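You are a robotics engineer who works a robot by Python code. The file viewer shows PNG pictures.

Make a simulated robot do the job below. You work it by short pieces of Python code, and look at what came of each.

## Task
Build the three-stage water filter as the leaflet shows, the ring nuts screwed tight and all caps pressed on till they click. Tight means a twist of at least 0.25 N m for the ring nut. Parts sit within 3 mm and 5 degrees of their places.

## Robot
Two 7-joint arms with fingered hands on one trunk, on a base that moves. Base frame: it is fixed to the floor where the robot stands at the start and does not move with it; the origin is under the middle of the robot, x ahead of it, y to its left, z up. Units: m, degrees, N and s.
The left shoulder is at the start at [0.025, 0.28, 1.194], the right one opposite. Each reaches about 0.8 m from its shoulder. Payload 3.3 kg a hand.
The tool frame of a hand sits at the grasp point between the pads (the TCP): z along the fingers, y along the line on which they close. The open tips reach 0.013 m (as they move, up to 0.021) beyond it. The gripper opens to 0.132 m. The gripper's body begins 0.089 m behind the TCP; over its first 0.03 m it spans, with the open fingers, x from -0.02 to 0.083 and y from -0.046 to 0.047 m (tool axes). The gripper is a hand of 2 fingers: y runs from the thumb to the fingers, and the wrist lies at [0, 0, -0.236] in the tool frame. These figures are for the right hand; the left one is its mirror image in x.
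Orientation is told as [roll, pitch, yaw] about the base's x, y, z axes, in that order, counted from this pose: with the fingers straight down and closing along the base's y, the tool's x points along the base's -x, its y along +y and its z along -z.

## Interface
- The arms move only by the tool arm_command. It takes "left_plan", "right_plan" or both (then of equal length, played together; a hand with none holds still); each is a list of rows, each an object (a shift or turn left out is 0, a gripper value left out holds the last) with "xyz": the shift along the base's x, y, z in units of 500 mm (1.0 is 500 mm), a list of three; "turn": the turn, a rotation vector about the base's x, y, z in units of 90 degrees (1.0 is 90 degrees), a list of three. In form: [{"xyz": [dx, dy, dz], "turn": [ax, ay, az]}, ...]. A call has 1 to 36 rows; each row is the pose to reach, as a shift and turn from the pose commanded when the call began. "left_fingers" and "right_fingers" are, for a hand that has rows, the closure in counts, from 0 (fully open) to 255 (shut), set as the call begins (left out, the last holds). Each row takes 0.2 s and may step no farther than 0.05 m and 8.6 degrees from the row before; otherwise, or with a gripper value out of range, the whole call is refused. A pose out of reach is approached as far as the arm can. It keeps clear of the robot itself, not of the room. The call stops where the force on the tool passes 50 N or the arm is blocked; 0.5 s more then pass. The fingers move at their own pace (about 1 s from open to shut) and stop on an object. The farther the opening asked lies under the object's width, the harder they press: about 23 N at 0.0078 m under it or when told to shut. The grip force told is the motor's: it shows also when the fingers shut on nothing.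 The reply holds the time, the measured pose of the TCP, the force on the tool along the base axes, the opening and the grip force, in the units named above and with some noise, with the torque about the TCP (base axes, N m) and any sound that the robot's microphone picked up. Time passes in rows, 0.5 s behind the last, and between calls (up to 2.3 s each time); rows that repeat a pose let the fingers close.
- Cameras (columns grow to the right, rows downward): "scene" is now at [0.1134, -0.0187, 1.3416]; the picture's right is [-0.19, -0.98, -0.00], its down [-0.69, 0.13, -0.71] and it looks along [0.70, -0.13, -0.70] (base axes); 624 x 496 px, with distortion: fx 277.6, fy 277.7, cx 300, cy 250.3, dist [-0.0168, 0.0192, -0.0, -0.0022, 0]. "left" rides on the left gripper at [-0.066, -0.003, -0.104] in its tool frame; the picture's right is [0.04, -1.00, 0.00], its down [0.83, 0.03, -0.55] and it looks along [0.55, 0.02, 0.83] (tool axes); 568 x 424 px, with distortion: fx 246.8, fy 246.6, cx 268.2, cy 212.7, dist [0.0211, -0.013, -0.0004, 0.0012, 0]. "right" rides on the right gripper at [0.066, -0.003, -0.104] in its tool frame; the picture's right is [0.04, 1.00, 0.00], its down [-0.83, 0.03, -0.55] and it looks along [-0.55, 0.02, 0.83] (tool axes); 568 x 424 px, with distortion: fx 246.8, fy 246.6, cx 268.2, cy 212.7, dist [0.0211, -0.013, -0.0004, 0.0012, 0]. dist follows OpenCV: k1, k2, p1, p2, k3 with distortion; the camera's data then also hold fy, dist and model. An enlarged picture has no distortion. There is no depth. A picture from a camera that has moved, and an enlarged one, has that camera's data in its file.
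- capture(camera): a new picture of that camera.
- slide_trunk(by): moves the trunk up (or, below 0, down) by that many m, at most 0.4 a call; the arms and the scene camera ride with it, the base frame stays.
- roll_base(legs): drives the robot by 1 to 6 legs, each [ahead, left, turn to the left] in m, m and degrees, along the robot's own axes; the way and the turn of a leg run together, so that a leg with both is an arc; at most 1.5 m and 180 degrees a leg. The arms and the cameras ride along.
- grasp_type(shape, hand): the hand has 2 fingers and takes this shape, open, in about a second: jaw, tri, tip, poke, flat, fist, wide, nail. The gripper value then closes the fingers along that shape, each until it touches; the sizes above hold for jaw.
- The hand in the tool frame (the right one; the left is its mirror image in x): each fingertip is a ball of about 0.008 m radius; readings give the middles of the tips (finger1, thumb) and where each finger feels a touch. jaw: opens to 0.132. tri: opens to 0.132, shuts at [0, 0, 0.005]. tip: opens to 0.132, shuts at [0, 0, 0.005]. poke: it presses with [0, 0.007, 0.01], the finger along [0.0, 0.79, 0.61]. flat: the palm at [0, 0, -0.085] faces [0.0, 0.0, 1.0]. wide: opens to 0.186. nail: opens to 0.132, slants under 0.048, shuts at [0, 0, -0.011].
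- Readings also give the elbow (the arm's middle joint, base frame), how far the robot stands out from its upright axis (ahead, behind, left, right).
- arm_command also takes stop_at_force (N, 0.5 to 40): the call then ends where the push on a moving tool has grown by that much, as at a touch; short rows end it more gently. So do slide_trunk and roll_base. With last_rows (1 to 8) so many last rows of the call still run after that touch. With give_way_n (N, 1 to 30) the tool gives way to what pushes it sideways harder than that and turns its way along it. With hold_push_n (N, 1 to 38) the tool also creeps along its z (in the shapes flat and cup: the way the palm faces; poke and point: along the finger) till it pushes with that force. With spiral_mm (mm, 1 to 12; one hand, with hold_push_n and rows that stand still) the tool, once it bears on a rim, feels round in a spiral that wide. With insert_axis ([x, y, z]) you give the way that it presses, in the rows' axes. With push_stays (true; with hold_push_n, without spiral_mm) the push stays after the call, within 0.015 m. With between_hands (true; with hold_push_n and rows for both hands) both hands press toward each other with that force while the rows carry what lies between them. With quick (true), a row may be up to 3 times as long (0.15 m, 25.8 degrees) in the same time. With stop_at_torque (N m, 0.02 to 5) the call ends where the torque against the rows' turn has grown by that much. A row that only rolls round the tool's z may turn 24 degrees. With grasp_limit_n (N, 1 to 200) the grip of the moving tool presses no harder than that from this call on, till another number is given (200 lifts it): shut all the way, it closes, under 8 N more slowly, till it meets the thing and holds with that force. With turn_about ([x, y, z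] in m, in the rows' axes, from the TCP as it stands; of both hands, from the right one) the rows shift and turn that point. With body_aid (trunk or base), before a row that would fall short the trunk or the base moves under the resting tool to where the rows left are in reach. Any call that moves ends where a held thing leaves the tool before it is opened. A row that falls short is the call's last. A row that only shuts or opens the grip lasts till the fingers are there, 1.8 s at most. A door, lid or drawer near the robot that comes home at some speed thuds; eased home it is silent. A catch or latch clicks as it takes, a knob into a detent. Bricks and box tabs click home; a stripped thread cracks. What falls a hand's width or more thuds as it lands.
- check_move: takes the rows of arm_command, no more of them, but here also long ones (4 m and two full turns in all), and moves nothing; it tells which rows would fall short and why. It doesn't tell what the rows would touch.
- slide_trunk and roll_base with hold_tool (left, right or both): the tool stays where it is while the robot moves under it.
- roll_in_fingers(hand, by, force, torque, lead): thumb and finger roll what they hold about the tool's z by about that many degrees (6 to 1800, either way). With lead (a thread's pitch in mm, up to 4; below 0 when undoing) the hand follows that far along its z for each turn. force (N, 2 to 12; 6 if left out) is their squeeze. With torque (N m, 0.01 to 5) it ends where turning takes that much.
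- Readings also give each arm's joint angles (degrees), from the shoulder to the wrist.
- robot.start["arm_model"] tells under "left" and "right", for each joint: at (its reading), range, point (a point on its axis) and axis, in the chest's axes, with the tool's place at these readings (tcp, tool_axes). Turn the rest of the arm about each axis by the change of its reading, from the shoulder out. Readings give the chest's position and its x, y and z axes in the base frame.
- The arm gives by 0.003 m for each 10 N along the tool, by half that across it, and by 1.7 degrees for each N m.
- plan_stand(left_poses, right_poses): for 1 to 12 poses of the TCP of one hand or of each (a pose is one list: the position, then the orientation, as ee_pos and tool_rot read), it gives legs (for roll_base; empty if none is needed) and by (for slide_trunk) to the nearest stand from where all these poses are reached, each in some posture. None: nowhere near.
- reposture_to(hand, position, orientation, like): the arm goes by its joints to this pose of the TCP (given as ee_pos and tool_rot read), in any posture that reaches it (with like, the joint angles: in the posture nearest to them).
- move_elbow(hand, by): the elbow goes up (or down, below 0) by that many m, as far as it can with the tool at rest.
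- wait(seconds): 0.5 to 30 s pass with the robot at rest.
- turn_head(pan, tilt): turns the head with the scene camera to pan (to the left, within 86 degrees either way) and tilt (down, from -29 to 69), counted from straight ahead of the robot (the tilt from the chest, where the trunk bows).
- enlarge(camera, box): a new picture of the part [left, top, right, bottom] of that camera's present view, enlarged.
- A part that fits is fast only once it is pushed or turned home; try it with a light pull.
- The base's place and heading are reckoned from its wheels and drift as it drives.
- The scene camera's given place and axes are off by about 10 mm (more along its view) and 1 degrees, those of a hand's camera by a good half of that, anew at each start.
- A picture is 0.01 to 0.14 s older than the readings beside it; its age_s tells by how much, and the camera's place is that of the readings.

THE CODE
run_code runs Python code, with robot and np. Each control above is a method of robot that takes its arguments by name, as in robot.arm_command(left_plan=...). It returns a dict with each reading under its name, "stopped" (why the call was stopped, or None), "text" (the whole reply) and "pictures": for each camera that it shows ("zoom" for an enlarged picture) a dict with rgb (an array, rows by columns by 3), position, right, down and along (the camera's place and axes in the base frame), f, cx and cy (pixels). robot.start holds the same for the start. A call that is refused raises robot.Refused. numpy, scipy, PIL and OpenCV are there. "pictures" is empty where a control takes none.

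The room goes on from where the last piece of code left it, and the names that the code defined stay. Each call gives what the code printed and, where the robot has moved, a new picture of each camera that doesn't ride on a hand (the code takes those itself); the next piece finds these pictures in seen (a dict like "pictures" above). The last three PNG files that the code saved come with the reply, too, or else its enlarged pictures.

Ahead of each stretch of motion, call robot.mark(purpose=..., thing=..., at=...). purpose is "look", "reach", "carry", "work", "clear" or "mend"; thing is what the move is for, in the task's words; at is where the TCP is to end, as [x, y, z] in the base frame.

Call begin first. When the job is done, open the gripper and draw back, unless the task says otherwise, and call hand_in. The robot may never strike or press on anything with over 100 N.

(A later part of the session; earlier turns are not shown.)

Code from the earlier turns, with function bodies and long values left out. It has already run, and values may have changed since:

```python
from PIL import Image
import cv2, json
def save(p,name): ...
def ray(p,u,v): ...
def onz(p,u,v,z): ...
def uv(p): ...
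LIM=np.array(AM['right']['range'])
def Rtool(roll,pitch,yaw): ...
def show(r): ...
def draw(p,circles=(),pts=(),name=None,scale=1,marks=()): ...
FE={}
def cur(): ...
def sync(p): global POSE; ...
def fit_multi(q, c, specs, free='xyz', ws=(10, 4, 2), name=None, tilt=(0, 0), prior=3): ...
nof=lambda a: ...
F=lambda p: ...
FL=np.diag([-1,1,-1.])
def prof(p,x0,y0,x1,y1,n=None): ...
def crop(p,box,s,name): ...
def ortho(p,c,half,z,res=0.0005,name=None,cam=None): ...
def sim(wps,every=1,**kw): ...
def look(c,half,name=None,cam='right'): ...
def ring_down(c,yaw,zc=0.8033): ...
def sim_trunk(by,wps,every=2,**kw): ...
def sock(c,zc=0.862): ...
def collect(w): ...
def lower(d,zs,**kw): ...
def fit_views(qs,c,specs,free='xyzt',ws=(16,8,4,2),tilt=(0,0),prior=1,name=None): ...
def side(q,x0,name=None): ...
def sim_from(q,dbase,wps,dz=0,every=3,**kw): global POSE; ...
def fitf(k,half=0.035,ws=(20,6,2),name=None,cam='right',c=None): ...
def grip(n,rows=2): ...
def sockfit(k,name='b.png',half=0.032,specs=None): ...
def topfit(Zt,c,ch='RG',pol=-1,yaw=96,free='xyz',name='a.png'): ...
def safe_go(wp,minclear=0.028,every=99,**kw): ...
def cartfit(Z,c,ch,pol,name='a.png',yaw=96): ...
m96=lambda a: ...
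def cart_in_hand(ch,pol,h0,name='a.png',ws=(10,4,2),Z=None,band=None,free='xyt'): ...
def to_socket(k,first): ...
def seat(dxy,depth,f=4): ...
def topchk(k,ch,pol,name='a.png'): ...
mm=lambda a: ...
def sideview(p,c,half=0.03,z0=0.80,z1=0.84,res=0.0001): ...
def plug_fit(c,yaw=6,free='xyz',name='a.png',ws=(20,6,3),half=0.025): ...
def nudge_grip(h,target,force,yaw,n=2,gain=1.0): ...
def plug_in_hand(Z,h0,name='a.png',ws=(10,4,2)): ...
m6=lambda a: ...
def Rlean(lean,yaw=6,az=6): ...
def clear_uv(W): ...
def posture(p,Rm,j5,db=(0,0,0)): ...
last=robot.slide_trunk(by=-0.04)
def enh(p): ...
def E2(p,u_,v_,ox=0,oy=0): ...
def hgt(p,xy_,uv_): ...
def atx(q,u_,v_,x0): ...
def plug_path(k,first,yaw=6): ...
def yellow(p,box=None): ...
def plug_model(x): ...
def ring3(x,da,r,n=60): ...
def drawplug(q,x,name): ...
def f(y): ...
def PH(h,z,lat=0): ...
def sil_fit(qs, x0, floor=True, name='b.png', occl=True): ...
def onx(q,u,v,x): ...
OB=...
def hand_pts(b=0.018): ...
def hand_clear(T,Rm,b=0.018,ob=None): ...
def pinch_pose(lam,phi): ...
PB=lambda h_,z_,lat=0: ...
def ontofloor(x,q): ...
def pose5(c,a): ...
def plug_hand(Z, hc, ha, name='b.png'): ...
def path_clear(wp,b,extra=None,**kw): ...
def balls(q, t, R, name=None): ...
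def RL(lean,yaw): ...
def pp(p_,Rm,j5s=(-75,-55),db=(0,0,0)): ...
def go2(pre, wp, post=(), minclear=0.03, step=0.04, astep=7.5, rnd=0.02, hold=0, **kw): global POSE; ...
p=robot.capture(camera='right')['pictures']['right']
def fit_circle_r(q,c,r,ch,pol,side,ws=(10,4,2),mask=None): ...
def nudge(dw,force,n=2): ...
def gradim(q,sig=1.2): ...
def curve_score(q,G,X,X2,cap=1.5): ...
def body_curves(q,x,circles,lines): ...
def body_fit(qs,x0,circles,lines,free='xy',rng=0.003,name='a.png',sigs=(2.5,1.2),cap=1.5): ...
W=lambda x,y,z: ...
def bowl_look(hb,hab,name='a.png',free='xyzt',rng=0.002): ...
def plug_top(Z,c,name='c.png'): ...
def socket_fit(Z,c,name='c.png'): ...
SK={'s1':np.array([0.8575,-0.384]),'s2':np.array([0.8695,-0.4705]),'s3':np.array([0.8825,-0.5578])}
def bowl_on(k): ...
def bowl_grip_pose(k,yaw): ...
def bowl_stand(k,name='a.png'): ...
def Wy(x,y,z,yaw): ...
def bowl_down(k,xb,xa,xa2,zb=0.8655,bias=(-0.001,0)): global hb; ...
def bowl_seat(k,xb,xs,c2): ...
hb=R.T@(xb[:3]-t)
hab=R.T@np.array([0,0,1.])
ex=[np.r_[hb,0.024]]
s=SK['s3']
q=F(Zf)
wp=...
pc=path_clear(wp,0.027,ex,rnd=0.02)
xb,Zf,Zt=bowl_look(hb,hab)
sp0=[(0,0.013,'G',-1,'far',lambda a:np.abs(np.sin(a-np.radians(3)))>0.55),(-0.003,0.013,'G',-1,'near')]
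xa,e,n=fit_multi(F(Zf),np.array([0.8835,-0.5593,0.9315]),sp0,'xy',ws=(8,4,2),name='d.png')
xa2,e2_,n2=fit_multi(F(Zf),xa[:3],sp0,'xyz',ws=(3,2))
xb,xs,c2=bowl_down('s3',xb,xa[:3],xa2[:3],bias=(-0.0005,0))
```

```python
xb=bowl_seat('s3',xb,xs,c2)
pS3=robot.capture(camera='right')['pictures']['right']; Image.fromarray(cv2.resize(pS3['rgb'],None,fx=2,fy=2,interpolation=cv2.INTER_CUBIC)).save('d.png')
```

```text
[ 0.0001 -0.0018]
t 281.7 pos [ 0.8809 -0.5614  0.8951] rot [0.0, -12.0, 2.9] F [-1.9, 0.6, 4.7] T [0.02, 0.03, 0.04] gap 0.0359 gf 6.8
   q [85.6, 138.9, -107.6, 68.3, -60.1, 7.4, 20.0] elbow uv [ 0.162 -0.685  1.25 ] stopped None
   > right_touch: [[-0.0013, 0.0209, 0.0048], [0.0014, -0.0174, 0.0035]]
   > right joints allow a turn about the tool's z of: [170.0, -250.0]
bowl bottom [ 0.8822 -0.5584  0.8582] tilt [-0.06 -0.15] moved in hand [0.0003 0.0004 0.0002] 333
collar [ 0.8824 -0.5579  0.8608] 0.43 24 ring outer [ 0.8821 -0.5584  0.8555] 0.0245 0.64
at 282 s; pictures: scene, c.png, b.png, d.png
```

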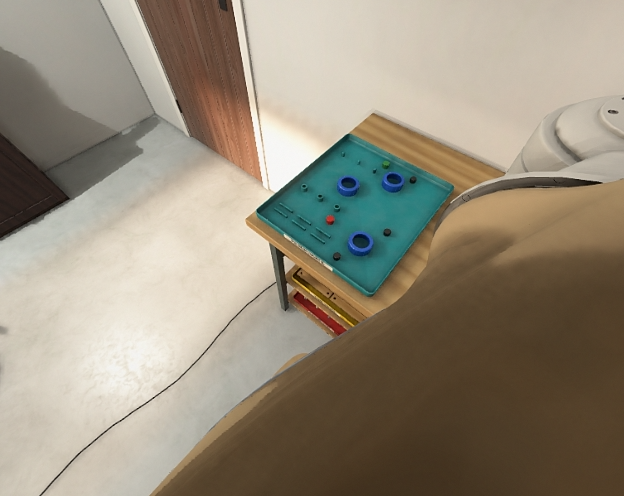

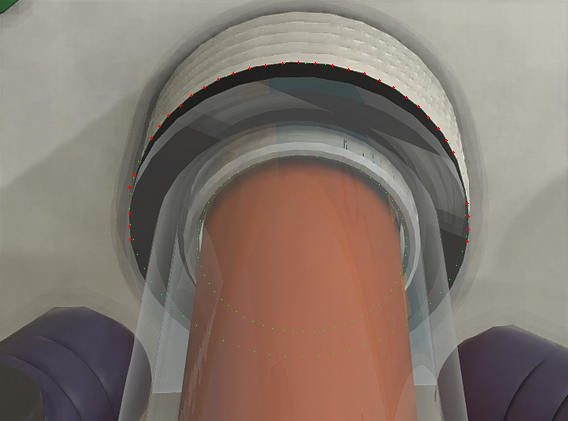

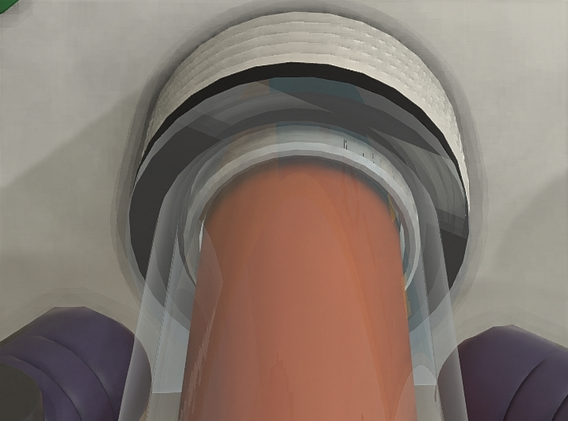

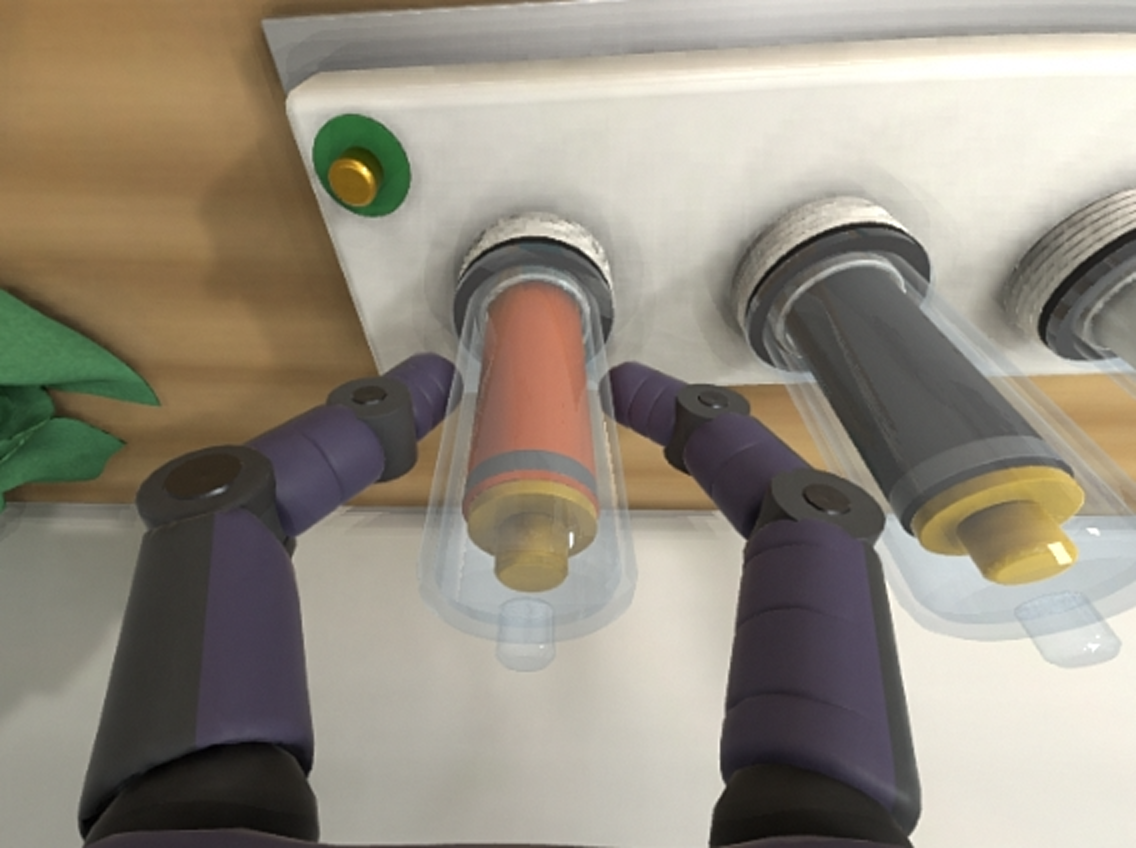

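```python
bowl_on('s3')
print(last['chest position'],last['robot x, y, heading'],last['stands out'],last['trunk travel left (down, up)'] if 'trunk travel left (down, up)' in last else list(last.keys()))
for db in [(0,0,0),(0,0,-0.04),(0,-0.05,0),(0,-0.05,-0.03),(-0.02,-0.07,-0.03)]:
    print(db)
    for k in ('s1','s2','s3'):
        for z in (0.984,0.869):
            print('  ',k,z,pp([SK[k][0],SK[k][1],z],RL(0,8),db=db))
    for k in ('nutA','nutB','nutC'):
        c=FE[k]['c']; print('  ',k,pp([c[0],c[1],0.828],RL(0,8),db=db))
```

```text
[0.1312, -0.4087, 1.2414] [0.1293, -0.4121, 90.7] [0.517, 0.282, 0.338, 0.764] [-0.525, 0.236]
(0, 0, 0)
   s1 0.984 [53, 120, -77, 74, -75, 23, 41] ok shelf 0.043 leaf 0.153 | [35, 124, -79, 80, -55, 33, 52] ok shelf 0.021 leaf 0.178
   s1 0.869 [95, 114, -110, 64, -75, 5, 33] ok shelf 0.137 leaf 0.078 | [66, 112, -106, 72, -55, 20, 47] ok shelf 0.093 leaf 0.115
   s2 0.984 [59, 125, -88, 64, -75, 26, 26] ok shelf 0.048 leaf 0.152 | [45, 127, -94, 72, -55, 37, 39] ok shelf 0.030 leaf 0.174
   s2 0.869 [95, 120, -111, 53, -75, 8, 17] ok shelf 0.142 leaf 0.075 | [74, 118, -117, 63, -55, 24, 33] ok shelf 0.105 leaf 0.110
   s3 0.984 [62, 121, -104, 40, -75, 39, 5] ok shelf 0.063 leaf 0.138 | [52, 125, -110, 54, -55, 47, 23] ok shelf 0.047 leaf 0.160
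   s3 0.869 [101, 111, -129, 15, -75, 27, -10] NO shelf 0.149 leaf 0.066 | [84, 117, -133, 42, -55, 37, 17] ok shelf 0.129 leaf 0.088
   nutA [55, 73, -67, 57, -75, -2, 64] ok shelf 0.170 leaf 0.123 | [97, 72, -134, 66, -55, 16, 80] ok shelf 0.124 leaf 0.152
   nutB [71, 61, -84, 65, -75, -3, 85] ok shelf 0.175 leaf 0.158 | [-84, 122, 49, 72, -55, 13, 100] ok shelf 0.129 leaf 0.184
   nutC [234, 104, -257, 125, -75, -20, 127] ok shelf 0.168 leaf 0.116 | [-75, 110, 38, 126, -55, -17, 130] ok shelf 0.110 leaf 0.162
(0, 0, -0.04)
   s1 0.984 [42, 124, -70, 74, -75, 30, 41] ok shelf 0.052 leaf 0.136 | [29, 128, -75, 80, -55, 39, 52] ok shelf 0.035 leaf 0.159
   s1 0.869 [78, 115, -97, 69, -75, 11, 38] ok shelf 0.142 leaf 0.067 | [52, 115, -93, 76, -55, 24, 50] ok shelf 0.101 leaf 0.101
   s2 0.984 [49, 127, -83, 64, -75, 33, 26] ok shelf 0.058 leaf 0.134 | [37, 130, -89, 72, -55, 43, 39] ok shelf 0.043 leaf 0.153
   s2 0.869 [81, 121, -102, 59, -75, 14, 22] ok shelf 0.147 leaf 0.066 | [62, 121, -107, 68, -55, 28, 36] ok shelf 0.113 leaf 0.097
   s3 0.984 [51, 122, -101, 40, -75, 47, 5] ok shelf 0.076 leaf 0.117 | [44, 127, -106, 54, -55, 53, 23] ok shelf 0.061 leaf 0.137
   s3 0.869 [85, 117, -117, 30, -75, 29, -1] ok shelf 0.161 leaf 0.051 | [71, 120, -122, 49, -55, 39, 20] ok shelf 0.136 leaf 0.079
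   nutA [81, 77, -96, 64, -75, 5, 70] ok shelf 0.172 leaf 0.110 | [-61, 109, 24, 72, -55, 20, 84] ok shelf 0.129 leaf 0.137
   nutB [87, 64, -101, 72, -75, 3, 91] ok shelf 0.176 leaf 0.146 | [-71, 122, 37, 78, -55, 17, 103] ok shelf 0.133 leaf 0.168
   nutC [89, 78, -108, 131, -75, -13, 134] ok shelf 0.166 leaf 0.111 | [-54, 113, 22, 132, -55, -12, 135] ok shelf 0.109 leaf 0.151
(0, -0.05, 0)
   s1 0.984 [44, 115, -67, 72, -75, 23, 47] ok shelf 0.043 leaf 0.151 | [26, 120, -69, 78, -55, 34, 58] ok shelf 0.021 leaf 0.174
   s1 0.869 [97, 107, -112, 62, -75, 6, 39] ok shelf 0.135 leaf 0.078 | [56, 105, -96, 70, -55, 21, 53] ok shelf 0.092 leaf 0.114
   s2 0.984 [55, 121, -82, 67, -75, 25, 33] ok shelf 0.046 leaf 0.153 | [39, 124, -86, 75, -55, 36, 46] ok shelf 0.027 leaf 0.175
   s2 0.869 [96, 115, -111, 57, -75, 7, 25] ok shelf 0.140 leaf 0.076 | [70, 113, -111, 66, -55, 23, 41] ok shelf 0.100 leaf 0.112
   s3 0.984 [59, 123, -94, 52, -75, 32, 16] ok shelf 0.054 leaf 0.147 | [47, 125, -101, 62, -55, 42, 31] ok shelf 0.039 leaf 0.168
   s3 0.869 [98, 116, -117, 36, -75, 15, 5] ok shelf 0.147 leaf 0.070 | [78, 117, -124, 52, -55, 31, 26] ok shelf 0.117 leaf 0.100
   nutA [71, 58, -85, 30, -75, 5, 55] ok shelf 0.183 leaf 0.129 | [-91, 120, 49, 49, -55, 26, 79] ok shelf 0.147 leaf 0.141
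   nutB [76, 46, -91, 37, -75, 3, 73] ok shelf 0.196 leaf 0.159 | [-90, 134, 49, 52, -55, 24, 96] ok shelf 0.161 leaf 0.172
   nutC [66, 70, -87, 114, -75, -16, 125] ok shelf 0.170 leaf 0.101 | [-78, 116, 44, 116, -55, -10, 129] ok shelf 0.114 leaf 0.148
(0, -0.05, -0.03)
   s1 0.984 [35, 118, -61, 72, -75, 29, 47] ok shelf 0.050 leaf 0.137 | [21, 124, -66, 79, -55, 38, 58] ok shelf 0.031 leaf 0.158
   s1 0.869 [79, 107, -97, 66, -75, 10, 42] ok shelf 0.139 leaf 0.070 | [44, 109, -85, 73, -55, 24, 55] ok shelf 0.098 leaf 0.103
   s2 0.984 [47, 123, -77, 68, -75, 30, 34] ok shelf 0.053 leaf 0.139 | [33, 127, -82, 75, -55, 40, 46] ok shelf 0.037 leaf 0.159
   s2 0.869 [83, 116, -102, 61, -75, 12, 29] ok shelf 0.144 leaf 0.069 | [60, 116, -102, 69, -55, 26, 43] ok shelf 0.106 leaf 0.102
   s3 0.984 [51, 124, -90, 52, -75, 37, 16] ok shelf 0.062 leaf 0.133 | [41, 127, -97, 63, -55, 46, 31] ok shelf 0.049 leaf 0.151
   s3 0.869 [86, 118, -109, 43, -75, 18, 10] ok shelf 0.151 leaf 0.063 | [68, 119, -116, 56, -55, 33, 28] ok shelf 0.123 leaf 0.091
   nutA [81, 63, -98, 42, -75, 10, 63] ok shelf 0.183 leaf 0.112 | [-79, 118, 38, 55, -55, 27, 82] ok shelf 0.148 leaf 0.128
   nutB [84, 50, -101, 46, -75, 8, 81] ok shelf 0.194 leaf 0.145 | [-82, 133, 42, 58, -55, 25, 99] ok shelf 0.162 leaf 0.160
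   nutC [83, 71, -101, 119, -75, -11, 129] ok shelf 0.169 leaf 0.096 | [-65, 118, 34, 120, -55, -7, 133] ok shelf 0.115 leaf 0.138
(-0.02, -0.07, -0.03)
   s1 0.984 [21, 113, -52, 60, -75, 33, 43] ok shelf 0.057 leaf 0.138 | [11, 120, -59, 69, -55, 43, 57] ok shelf 0.043 leaf 0.159
   s1 0.869 [73, 100, -93, 53, -75, 14, 38] ok shelf 0.146 leaf 0.067 | [30, 104, -73, 63, -55, 29, 53] ok shelf 0.112 leaf 0.097
   s2 0.984 [38, 117, -72, 57, -75, 35, 31] ok shelf 0.060 leaf 0.138 | [26, 122, -78, 66, -55, 45, 45] ok shelf 0.047 leaf 0.159
   s2 0.869 [82, 108, -103, 49, -75, 16, 25] ok shelf 0.149 leaf 0.065 | [55, 109, -99, 60, -55, 31, 42] ok shelf 0.119 leaf 0.096
   s3 0.984 [43, 116, -90, 40, -75, 45, 13] ok shelf 0.074 leaf 0.126 | [36, 121, -95, 54, -55, 51, 31] ok shelf 0.060 leaf 0.147
   s3 0.869 [90, 106, -122, 25, -75, 30, 5] ok shelf 0.164 leaf 0.049 | [68, 112, -118, 47, -55, 38, 28] ok shelf 0.137 leaf 0.081
   nutA [84, 53, -100, 20, -75, 12, 50] NO shelf 0.186 leaf 0.136 | [-90, 127, 39, 34, -55, 40, 77] ok shelf 0.192 leaf 0.136
   nutB [84, 36, -110, 14, -75, 21, 65] NO shelf 0.216 leaf 0.175 | [-88, 139, 40, 40, -55, 36, 93] ok shelf 0.205 leaf 0.170
   nutC [82, 71, -99, 111, -75, -9, 122] ok shelf 0.176 leaf 0.089 | [-66, 117, 35, 113, -55, -3, 127] ok shelf 0.125 leaf 0.136
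at 282 s; pictures: none, as the robot has not moved
```

```python
t,R=cur(); ax=np.array([np.cos(np.radians(7)),np.sin(np.radians(7)),0])
wp=[(t+ax*0.025+[0,0,0.012],RL(8,4)),(t+ax*0.05+[0,0.004,0.02],RL(5,6)),([0.922,-0.47,0.912],RL(3,8)),([0.908,-0.36,0.905],RL(0,8)),([0.885,-0.29,0.90],RL(0,12))]
pc=path_clear(wp,0.0352,rnd=0.015); print(pc); assert min(v[0] for v in pc.values())>0.0035
robot.mark(purpose="clear",thing="third clear bowl",at=[0.885,-0.29,0.90])
go2([(0,0,0.0015),tuple(ax*0.003+[0,0,0.004])],wp,right_fingers=146,rnd=0.015)
pS=robot.capture(camera='right')['pictures']['right']; sync(pS); Image.fromarray(cv2.resize(pS['rgb'],None,fx=2,fy=2,interpolation=cv2.INTER_CUBIC)).save('d.png')
n_=FE['nutA']['c']; print(n_)
wp=[([0.82,-0.19,0.888],62),([n_[0],n_[1],0.887],115)]
print(path_clear(wp,0.045)); o=sim(wp,every=2,astep=8.2)
```

```text
{'s2': (0.0071, 0), 's3': (0.0056, 0)}
rows 11 min clear [0.114 0.2   0.089] err 0.0 end q [ 65.  94. -84.  44. -77.  16.  30.] every row is in reach
t 285.1 pos [ 0.8842 -0.2917  0.8997] rot [-0.2, 0.5, 12.1] F [-0.1, -0.9, -0.2] T [0.01, 0.01, 0.0] gap 0.0567 gf 0.1
   q [75.4, 94.5, -94.3, 44.7, -77.1, 14.8, 30.1] elbow uv [ 0.263 -0.488  1.247] stopped None
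   > right joints allow a turn about the tool's z of: [140.0, -300.0]
[ 0.7647 -0.1205  0.8279]
{}
0 [ 75.  95. -93.  48. -77.  14.  28.] 0.0 [0.112 0.319 0.114] [ 0.265 -0.491  1.243]
2 [ 76.  94. -92.  56. -77.  10.  21.] 0.0 [0.112 0.323 0.115] [ 0.265 -0.486  1.243]
4 [ 76.  92. -91.  60. -77.   8.  12.] 0.0 [0.115 0.327 0.118] [ 0.266 -0.474  1.241]
6 [  89.   89. -103.   63.  -77.    6.    2.] 0.0 [0.116 0.331 0.122] [ 0.266 -0.46   1.239]
8 [  90.   86. -103.   66.  -77.    6.   -9.] 0.0 [0.117 0.334 0.128] [ 0.265 -0.447  1.239]
10 [  90.   83. -103.   67.  -77.    5.  -21.] 0.0 [0.117 0.336 0.133] [ 0.264 -0.433  1.239]
12 [  91.   80. -104.   68.  -77.    5.  -33.] 0.0 [0.117 0.336 0.141] [ 0.262 -0.417  1.239]
13 [  91.   80. -104.   68.  -77.    5.  -35.] 0.0 [0.117 0.336 0.142] [ 0.261 -0.414  1.239]
14 min clear [0.112 0.319 0.114] every row is in reach
at 285 s; pictures: scene, d.png
```

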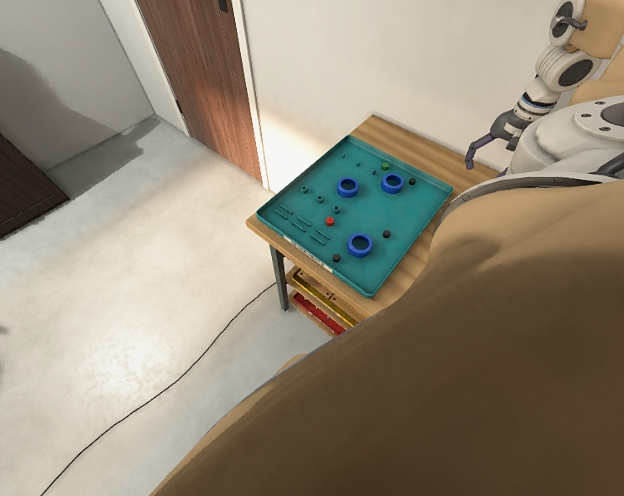

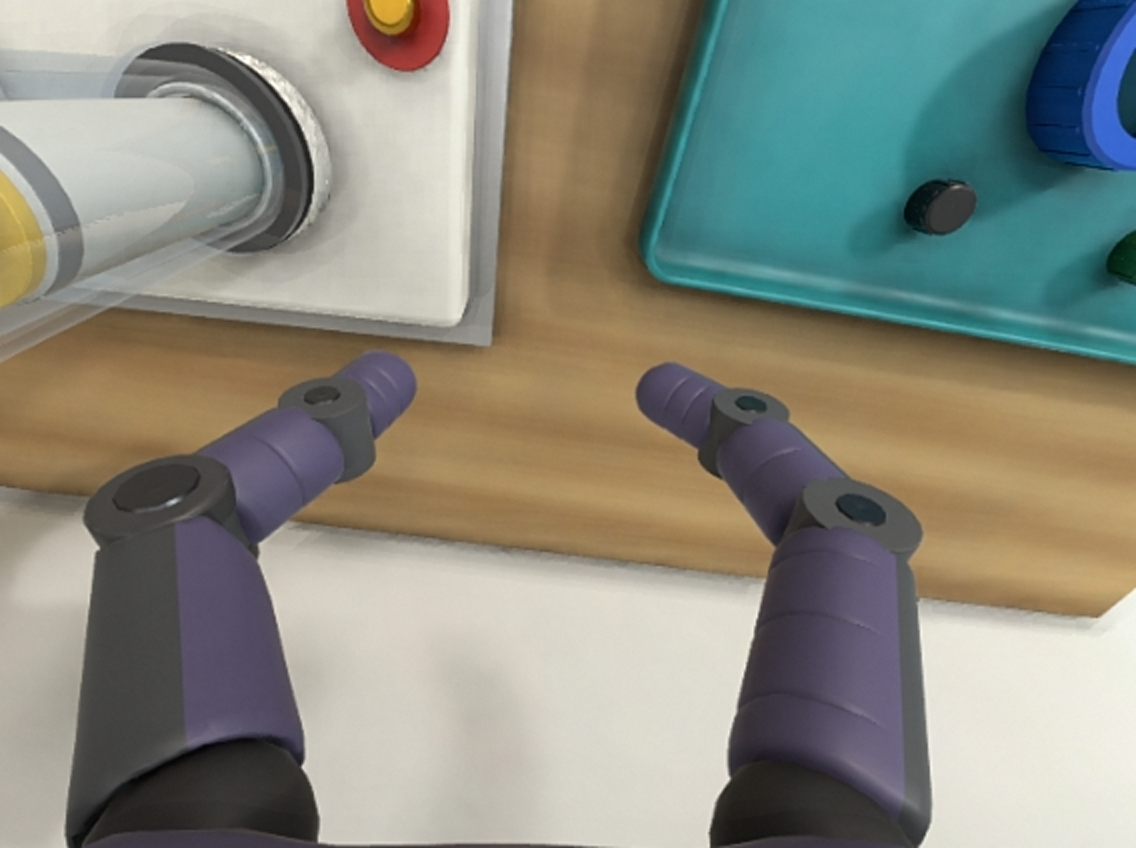

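```python
robot.mark(purpose="reach",thing="first blue ring nut",at=[n_[0],n_[1],0.828])
go2([],wp[:1]+[([n_[0],n_[1],0.892],115)],astep=8.2,right_fingers=113)
last=robot.slide_trunk(by=-0.04); show(last); print(last['chest position'],last['chest axes'],last['right_fingertips'])
Zn=look(n_,0.038,'a.png')
Sn=look(cur()[0]+[0,0,0.04],0.075,'b.png',cam='scene')
```

```text
rows 14 min clear [0.112 0.319 0.114] err 0.0002 end q [  95.   80. -109.   69.  -77.    6.  -35.] every row is in reach
t 288.4 pos [ 0.7664 -0.1201  0.8921] rot [0.2, -0.3, 115.2] F [-0.6, -1.0, 0.3] T [-0.01, 0.0, 0.0] gap 0.0728 gf 0.0
   q [77.6, 80.0, -85.5, 66.7, -81.0, 1.4, -38.0] elbow uv [ 0.261 -0.414  1.235] stopped None
   > right joints allow a turn about the tool's z of: [210.0, -130.0]
t 289.5 pos [ 0.7646 -0.1204  0.8532] rot [0.4, -0.1, 114.9] F [0.1, -0.2, -0.5] T [-0.01, 0.02, 0.0] gap 0.0728 gf 0.1
   q [68.7, 79.7, -73.4, 65.7, -83.2, -1.0, -39.3] elbow uv [ 0.259 -0.411  1.186] stopped None
[0.1312, -0.4038, 1.209] [[-0.0068, 0.9997, -0.0247], [-1.0, -0.0068, 0.0026], [0.0024, 0.0248, 0.9997]] [[0.0002, 0.0446, 0.0042], [0.0003, -0.0446, 0.0043]]
at 289 s; pictures: scene, a.png, b.png
```

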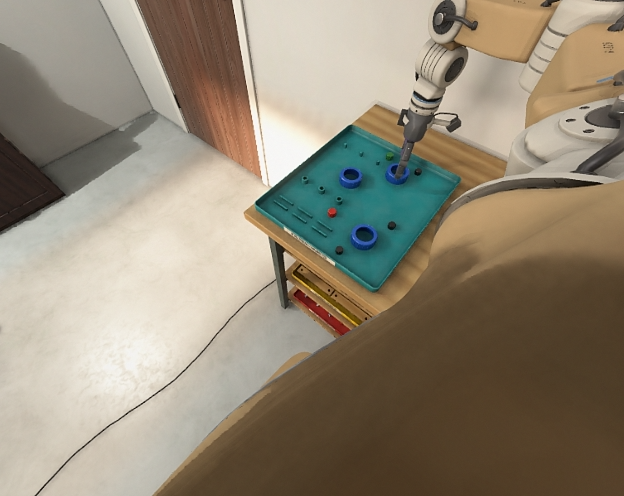

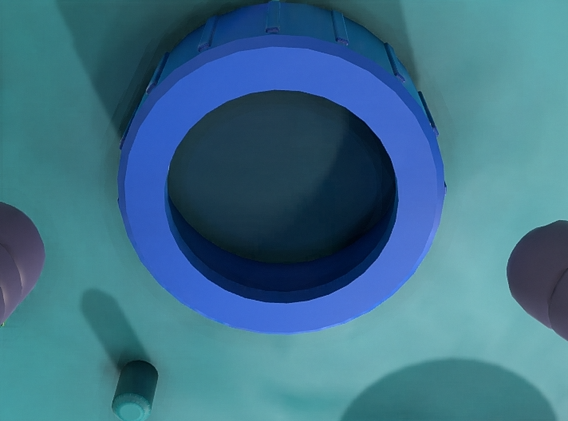

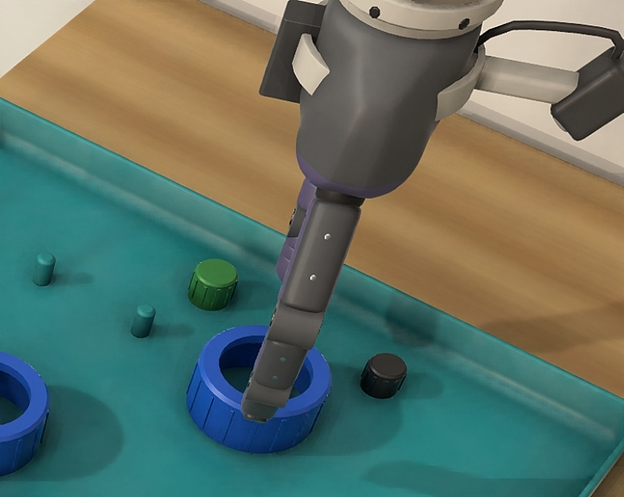

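```python
q=F(Zn); t,R=cur(); print(t)
ci,ri,e,P1=fit_circle_r(q,n_,0.0206,'B',1,'all',ws=(14,5,2)); print('lip',ci,ri,e)
co,ro,e,P2=fit_circle_r(q,ci-[0,0,0.001],0.0295,'BG',-1,'far',ws=(10,4,2)); print('outer far',co,ro,e)
ct,rt,e,P3_=fit_circle_r(q,ci,0.0285,'L',-1,'near',ws=(5,3,2)); print('top face near',ct,rt,e)
def z_on_cyl(u,v,r,far):
    o,d=ray(q,u,v); e_=o[:2]-ci[:2]; a=d[:2]@d[:2]; b_=2*e_@d[:2]; c_=e_@e_-r*r; k=(-b_+(1 if far else -1)*np.sqrt(b_*b_-4*a*c_))/(2*a); return (o+d*k)[2]
Image.fromarray(cv2.resize(np.clip(Zn['rgb'][230:345,200:360].astype(int)*2,0,255).astype(np.uint8),None,fx=6,fy=6,interpolation=cv2.INTER_CUBIC)).save('a.png')
Image.fromarray(cv2.resize(np.clip(Zn['rgb'][0:100,200:360].astype(int)*3//2,0,255).astype(np.uint8),None,fx=6,fy=6,interpolation=cv2.INTER_CUBIC)).save('b.png')
print('lip bottom',z_on_cyl(283,290,ri,True),'bore foot r',np.linalg.norm(onz(q,283,263,0.8043)[:2]-ci[:2]),'chamfer foot',z_on_cyl(277,35,0.0297,False),'rib top',z_on_cyl(275,29,0.0305,False),'foot r',np.linalg.norm(onz(q,250,4,0.8043)[:2]-ci[:2]))
draw(q,[(ci,ri),(co,ro),(ct,rt)],[],'c.png');
```

```text
[ 0.7657 -0.1208  0.852 ]
lip [ 0.7658 -0.1212  0.8279] 0.020597628258688338 0.18196549034449908
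outer far [ 0.766  -0.1215  0.8269] 0.028908563320751444 0.11836952896424723
top face near [ 0.7661 -0.1218  0.8279] 0.028733969732461 0.30132662982528324
lip bottom 0.8232615048463259 bore foot r 0.025341419560635643 chamfer foot 0.8297176058333104 rib top 0.8292975805228554 foot r 0.02921928784670742
at 289 s; pictures: a.png, b.png, c.png
```

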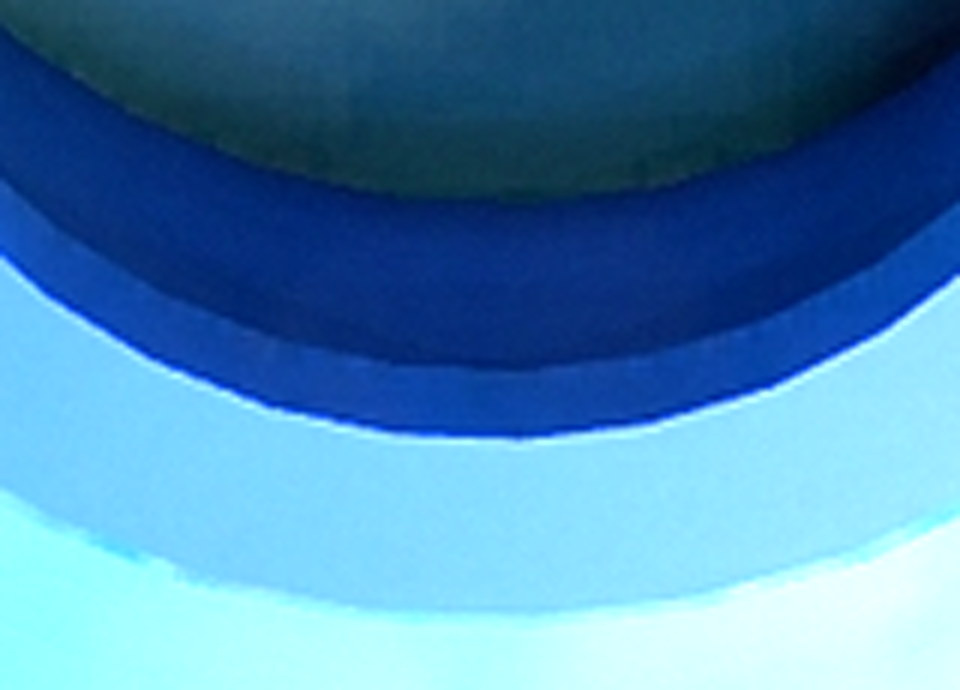

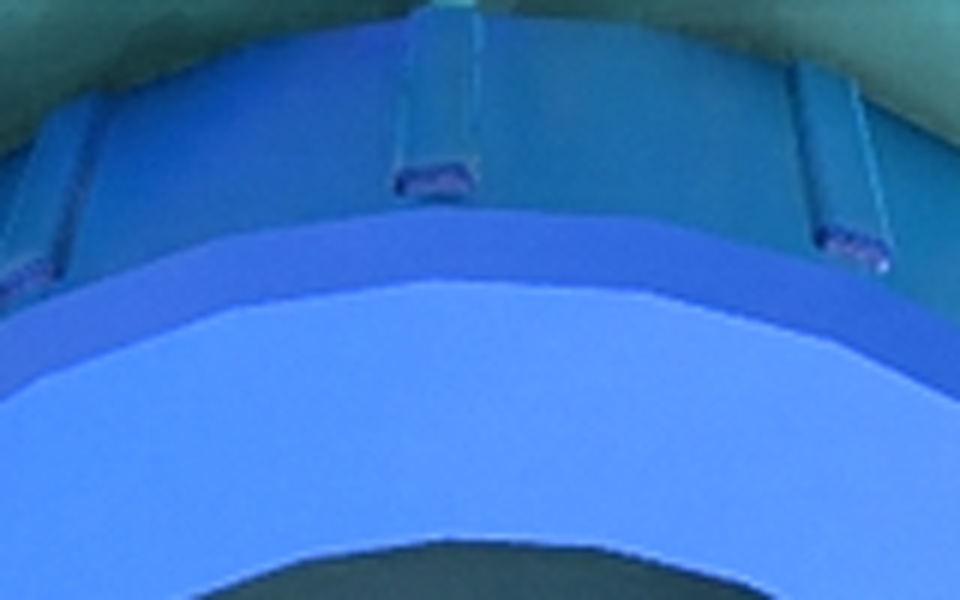

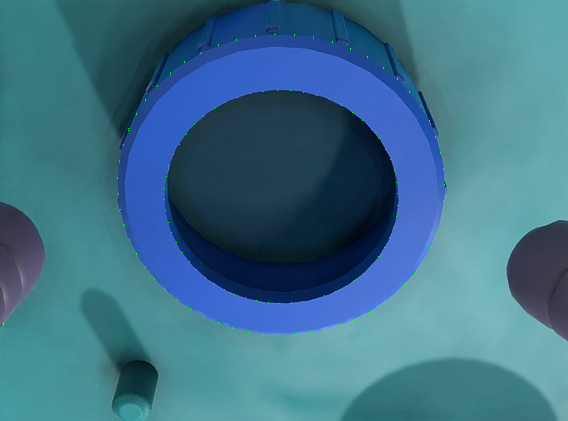

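```python
def nut_fit(c,name='a.png',free='xyz',half=0.038,ws=(14,5,2)):
    Z=look(c,half); x,e,n=fit_multi(F(Z),c,[(0,0.0206,'B',1,'all')],'xy',ws=ws)
    sp=[(0,0.0206,'B',1,'all')]
    x,e,n=fit_multi(F(Z),x[:3],sp,free,ws=(4,2),name=name); t,R=cur(); h=FL@R.T@(x[:3]-t); print('nut top',x[:3],np.degrees(x[3:]).round(1),round(e,2),n,'in tool',h.round(4)); return x[:3],h,Z
x,h,Zn=nut_fit(ci)
NG=np.array([0.0005,0.0004,-0.001])   # nut top in the flipped tool frame for the carrying grip
t,R=cur(); d=R@FL@(h-NG); print(d)
lower(d[:2],[0.008,0.017,-d[2]-0.002,-d[2]])
x,h,Zn=nut_fit(x); print(last['right_fingertips'])
```

```text
nut top [ 0.7658 -0.1212  0.8279] [0. 0.] 0.15 70 in tool [-0.0005 -0.     -0.024 ]
[ 0.0007 -0.0007 -0.023 ]
t 290.6 pos [ 0.7646 -0.121   0.8296] rot [0.4, -0.1, 114.9] F [-0.5, -0.1, 0.8] T [0.0, 0.01, -0.01] gap 0.0728 gf 0.1
   q [65.1, 78.7, -74.5, 64.6, -78.6, 0.1, -39.5] elbow uv [ 0.258 -0.411  1.179] stopped None
   > right joints allow a turn about the tool's z of: [210.0, -130.0]
nut top [ 0.7646 -0.121   0.8284] [0. 0.] 0.16 70 in tool [-0.0001  0.0001 -0.0013]
[[0.0002, 0.0446, 0.0042], [0.0003, -0.0446, 0.0043]]
at 291 s; pictures: scene, a.png
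```

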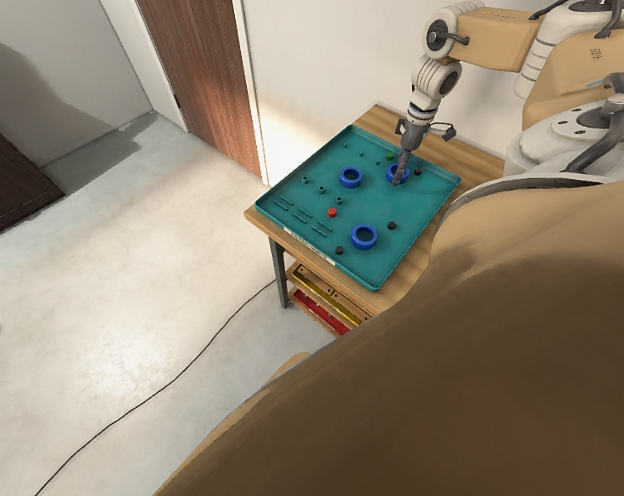

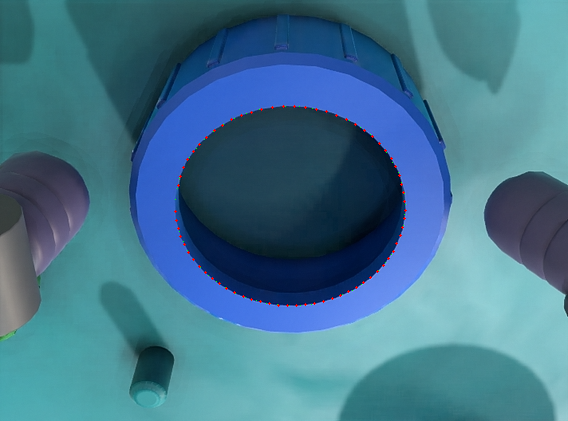

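```python
NG=np.array([0.0004,0.0003,-0.0003])
t,R=cur(); nudge(R@FL@(h-NG),10,3); print(last['right_fingertips'],last.get('right_touch'))
x,h,Zn=nut_fit(x,free='xyzt'); t,R=cur(); hn=FL@h
OB.pop('nutA',None)
def Wn(x_,y_,ztop,yaw):
    Rk=Rtool(0,0,yaw); return (np.array([x_,y_,ztop])-Rk@hn,Rk)
exn=[np.r_[hn+[0,0,0.0236],0.030]]
s=SK['s1']
wp=[Wn(x[0],x[1]-0.002,0.853,117),Wn(0.80,-0.19,0.872,140),Wn(0.83,-0.27,0.925,165),Wn(0.845,-0.315,0.975,180),Wn(0.85,-0.338,0.9865,184),Wn(s[0],s[1],0.9845,186)]
print(path_clear(wp,0.037,exn,rnd=0.02,astep=8.2)); o=sim(wp,rnd=0.02,astep=8.2)
```

```text
t 291.7 pos [ 0.766  -0.1222  0.8291] rot [0.4, -0.1, 114.9] F [0.6, -0.5, 0.9] T [-0.01, -0.01, 0.01] gap 0.053 gf 7.5
   q [65.0, 78.6, -74.5, 64.3, -78.4, 0.2, -39.7] elbow uv [ 0.263 -0.41   1.181] stopped None
   > right_mean force: [0.08, -0.04, 0.14]
   > right_touch: [[-0.0001, 0.029, 0.0057], [0.0004, -0.0283, 0.0055]]
   > right joints allow a turn about the tool's z of: [210.0, -130.0]
[[0.0, 0.0352, 0.0042], [0.0005, -0.0355, 0.0047]] [[-0.0001, 0.029, 0.0057], [0.0004, -0.0283, 0.0055]]
nut top [ 0.7659 -0.1215  0.8285] [-0.  -0.2] 0.13 71 in tool [ 0.0002  0.0007 -0.0001]
{'floor': (0.0127, 0), 'part-capA': (0.0136, 1), 'part-s1': (0.0113, 9), 's1k': (0.0117, 9), 'part-s1k': (0.0031, 9)}
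0 [  91.   81. -104.   69.  -77.    5.  -39.] 0.0 [0.154 0.363 0.114] [ 0.262 -0.419  1.202]
1 [ 112.   85. -125.   72.  -77.    6.  -48.] 0.0 [0.144 0.36  0.107] [ 0.264 -0.44   1.211]
2 [ 132.   86. -145.   70.  -77.    7.  -60.] 0.0073 [0.142 0.357 0.104] [ 0.265 -0.45   1.213]
3 [ 131.   87. -145.   65.  -77.    9.  -74.] 0.0252 [0.145 0.357 0.101] [ 0.265 -0.453  1.21 ]
4 [ 131.   88. -145.   59.  -77.   10.  -89.] 0.0483 [0.148 0.357 0.097] [ 0.265 -0.457  1.207]
5 [ 131.   89. -145.   52.  -77.   11. -105.] 0.0701 [0.151 0.357 0.094] [ 0.265 -0.46   1.204]
6 [ 131.   89. -145.   44.  -77.   13. -121.] 0.0916 [0.152 0.357 0.093] [ 0.265 -0.462  1.203]
7 [ 131.   89. -145.   38.  -77.   13. -133.] 0.1163 [0.151 0.357 0.095] [ 0.265 -0.46   1.204]
8 [ 131.   88. -145.   41.  -77.    8. -133.] 0.1463 [0.149 0.357 0.096] [ 0.265 -0.458  1.206]
9 [ 131.   90. -145.   42.  -77.    5. -133.] 0.1654 [0.155 0.357 0.09 ] [ 0.265 -0.465  1.2  ]
10 [ 131.   91. -145.   41.  -77.    5. -133.] 0.172 [0.158 0.357 0.087] [ 0.265 -0.468  1.197]
11 min clear [0.142 0.357 0.087] every row is in reach
at 292 s; pictures: scene, a.png
```

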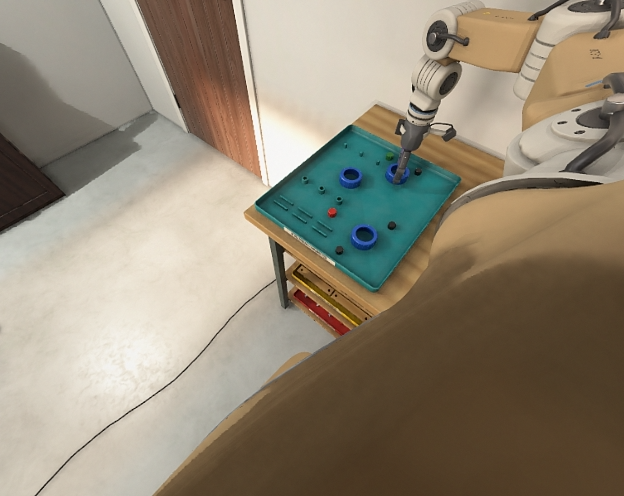

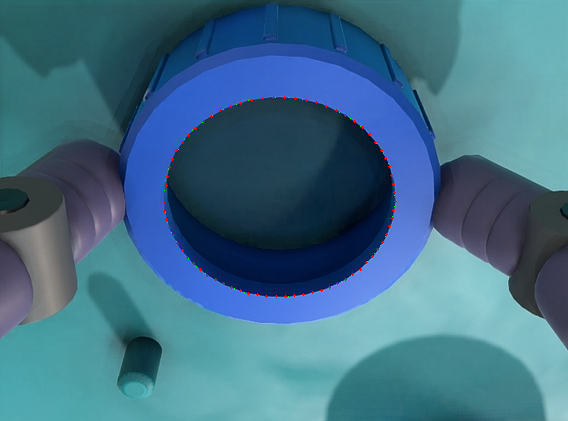

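```python
print([j['range'] for j in robot.start['arm_model']['right']['joints']] if 'joints' in robot.start['arm_model']['right'] else robot.start['arm_model']['right'].keys())
LIM0=LIM.copy(); LIM[4]=[-82,82]
wp=[Wn(x[0],x[1]-0.004,0.852,118),Wn(0.80,-0.20,0.853,140),Wn(0.805,-0.255,0.868,153),Wn(0.81,-0.31,0.935,170),Wn(0.822,-0.335,0.978,180),Wn(0.832,-0.35,0.988,184),Wn(s[0],s[1],0.9855,186)]
print(path_clear(wp,0.037,exn,rnd=0.02,astep=8.2)); o=sim(wp,rnd=0.02,astep=8.2)
```

```text
dict_keys(['at', 'range', 'point', 'axis', 'slides', 'tcp', 'tool_axes'])
{'floor': (0.0122, 0), 'part-capA': (0.0091, 1), 'part-s1': (0.0094, 8), 'part-s1k': (0.0035, 9)}
0 [ 67.  81. -74.  68. -82.  -1. -42.] 0.0 [0.169 0.363 0.105] [ 0.261 -0.422  1.187]
1 [ 66.  86. -74.  71. -80.   2. -51.] 0.0 [0.16  0.362 0.097] [ 0.264 -0.445  1.195]
2 [ 64.  91. -76.  74. -77.   4. -61.] 0.0 [0.152 0.356 0.091] [ 0.265 -0.467  1.204]
3 [ 63.  96. -78.  77. -75.   6. -70.] 0.0 [0.141 0.339 0.087] [ 0.264 -0.491  1.215]
4 [ 62. 102. -80.  82. -72.   8. -78.] 0.0 [0.126 0.308 0.088] [ 0.259 -0.519  1.23 ]
5 [ 62. 108. -78.  86. -74.  10. -88.] 0.0 [0.112 0.279 0.093] [ 0.251 -0.545  1.246]
6 [ 61. 114. -74.  89. -78.  12. -98.] 0.0 [0.099 0.253 0.103] [ 0.241 -0.566  1.263]
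7 [  58.  118.  -69.   88.  -82.   15. -110.] 0.0 [0.082 0.232 0.114] [ 0.232 -0.579  1.279]
8 [  51.  122.  -65.   85.  -82.   21. -122.] 0.0 [0.057 0.211 0.132] [ 0.222 -0.582  1.304]
9 [  48.  123.  -68.   77.  -80.   25. -135.] 0.0 [0.052 0.207 0.136] [ 0.22  -0.582  1.31 ]
10 [  48.  123.  -70.   73.  -79.   27. -139.] 0.0 [0.052 0.208 0.137] [ 0.221 -0.58   1.31 ]
11 min clear [0.052 0.207 0.087] every row is in reach
at 292 s; pictures: scene
```

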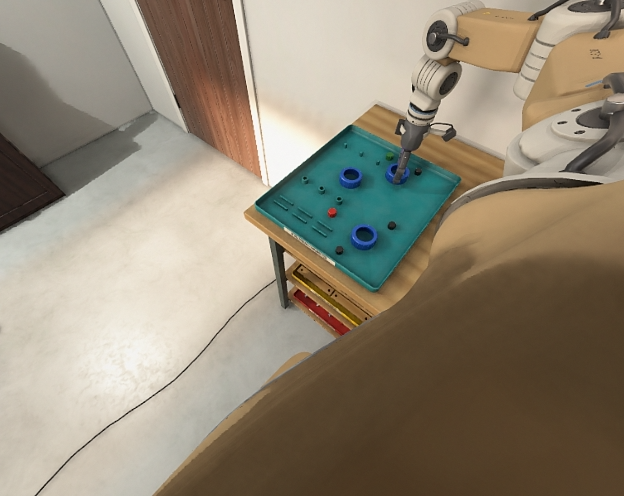

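```python
print(robot.start['arm_model']['right']['range'])
wp=[Wn(x[0],x[1]-0.004,0.853,118),Wn(0.80,-0.20,0.855,140),Wn(0.805,-0.255,0.870,153),Wn(0.81,-0.305,0.935,170),Wn(0.822,-0.335,0.989,182),Wn(s[0],s[1],0.9865,186)]
pc=path_clear(wp,0.037,exn,rnd=0.015,astep=8.2,step=0.032); print(pc); assert min(v[0] for v in pc.values())>0.005
robot.mark(purpose="carry",thing="first ring nut over the first bowl",at=[s[0],s[1],0.873])
go2([(0,0,0.005)],wp,rnd=0.015,astep=8.2,step=0.032,minclear=0.04)
print(last['right_fingertips'],last.get('right_touch'))
t,R=cur(); Zn=look(t+R@hn-[0,0,0.012],0.045,'a.png')
```

```text
[[-66.0, 170.0], [-23.0, 147.0], [-147.0, 147.0], [2.0, 144.0], [-84.0, 84.0], [-115.0, 115.0], [-172.0, 172.0]]
{'floor': (0.0116, 0), 'part-capA': (0.0097, 1), 'part-s1': (0.0115, 10), 'part-s1k': (0.0059, 12)}
rows 14 min clear [0.051 0.207 0.085] err 0.0 end q [  47.  123.  -70.   73.  -79.   27. -139.] every row is in reach
t 295.5 pos [ 0.8583 -0.3831  0.987 ] rot [0.2, -0.1, -174.1] F [0.6, -0.1, -0.7] T [0.0, 0.0, 0.01] gap 0.0514 gf 10.3
   q [37.6, 126.4, -72.9, 77.3, -66.4, 34.3, -132.2] elbow uv [ 0.211 -0.569  1.332] stopped None
   > right_touch: [[0.0007, 0.0295, 0.0052], [0.0004, -0.028, 0.0038]]
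   > right joints allow a turn about the tool's z of: [310.0, -120.0]
[[-0.001, 0.0342, 0.005], [0.0002, -0.0342, 0.0034]] [[0.0007, 0.0295, 0.0052], [0.0004, -0.028, 0.0038]]
at 296 s; pictures: scene, a.png
```

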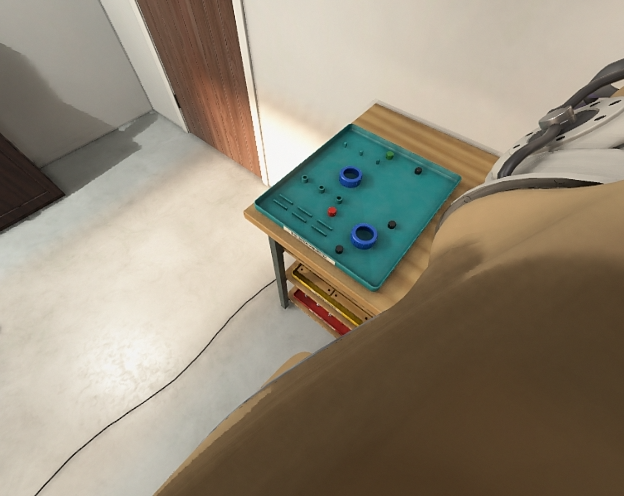

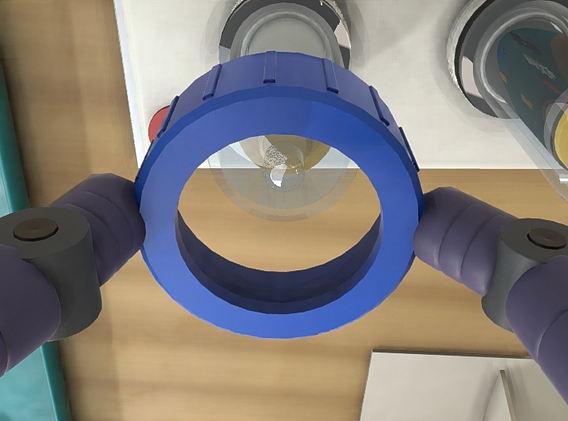

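```python
NC=[(0,0.0206,2,178),(-0.0015,0.029,2,60),(0,0.0275,120,178),(-0.0236,0.029,2,40),(-0.0236,0.0252,135,178),(-0.004,0.0206,130,178)]
def nut_in_hand(name='a.png',rng=0.0012):
    global hn
    t,R=cur(); Z=look(t+R@hn-[0,0,0.006],0.04); t,R=cur(); c=t+R@hn
    x,sc=body_fit([F(Z)],np.r_[c,0,0],NC,[],'xyzt',rng=rng,name=name,cap=5)
    print('nut top',x[:3],'tilt',np.degrees(x[3:]).round(2),'in tool',(FL@R.T@(x[:3]-t)).round(4),round(sc)); return x,Z
xn,Zn=nut_in_hand()
Zb=look([s[0],s[1],0.946],0.024,'b.png')
TC_=[(0.0825,0.020,95,178),(0.0825,0.017,100,178),(0.0985,0.004,60,178)]
xt,sc=body_fit([F(Zb)],np.array([s[0],s[1],0.8575,0,0]),TC_,[],'xy',rng=0.004,name='c.png'); print(xt,sc)
Zs=look([s[0],s[1],0.858],0.03); xs,c2=socket_fit(Zs,s,name='d.png') if False else (None,None)
```

```text
nut top [ 0.8584 -0.3826  0.9851] tilt [ 0.79 -0.26] in tool [0.     0.0003 0.0002] 212
[ 0.8563 -0.3834  0.8575  0.      0.    ] 103.9323385762449
at 296 s; pictures: a.png, b.png, c.png
```

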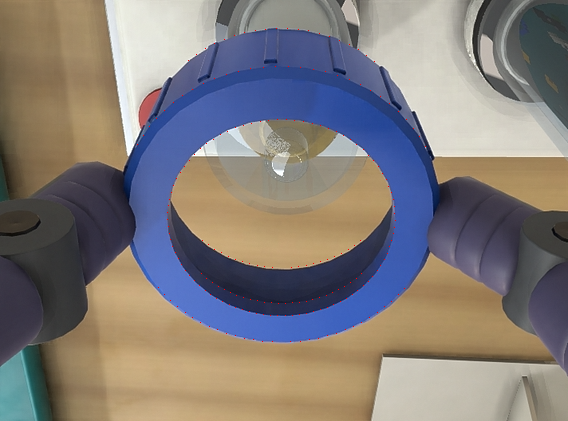

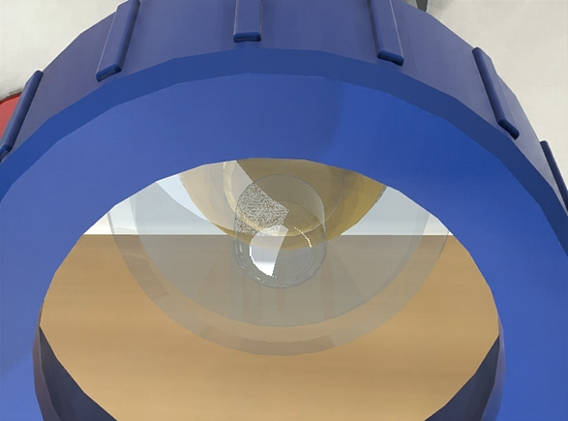

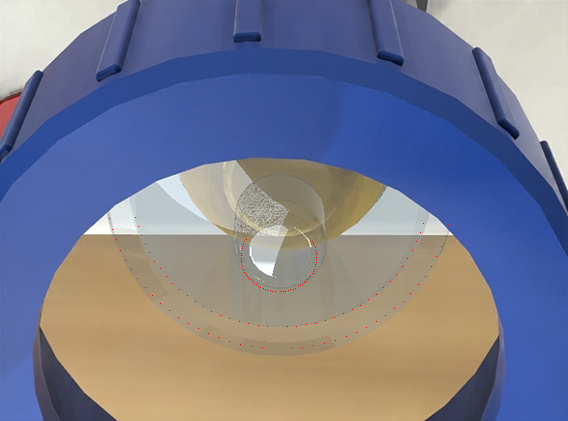

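```python
t,R=cur(); hn=R.T@(xn[:3]-t)
lower([-0.0016,-0.0008],[0.004,0.012,0.022,0.031,0.036])
xn,Zn=nut_in_hand()
TC_=[(0.0825,0.020,30,178),(0.0825,0.017,30,178),(0.098,0.0042,60,178),(0.089,0.005,2,80)]
xt,sc=body_fit([F(Zn)],np.array([xn[0],xn[1],0.8575,0,0]),TC_,[(0.0905,0.0049,0.097,0.0049,10)],'xy',rng=0.003,name='c.png'); print(xt,sc,xt[:2]-xn[:2]); save(Zn,'b.png')
```

```text
t 296.9 pos [ 0.8559 -0.3844  0.9501] rot [0.2, -0.1, -174.1] F [0.2, -0.9, -0.3] T [-0.01, 0.04, -0.03] gap 0.0514 gf 9.7
   q [42.1, 123.8, -78.7, 78.8, -62.5, 30.5, -130.0] elbow uv [ 0.218 -0.574  1.313] stopped None
   > right_touch: [[0.0001, 0.0295, 0.0051], [0.0004, -0.0279, 0.0041]]
   > right joints allow a turn about the tool's z of: [310.0, -120.0]
nut top [ 0.8575 -0.3833  0.9501] tilt [0.61 0.13] in tool [ 0.0001  0.0002 -0.0001] 208
[ 0.8554 -0.384   0.8575  0.      0.    ] 240.71099554114852 [-0.002  -0.0007]
at 297 s; pictures: scene, a.png, c.png, b.png
```

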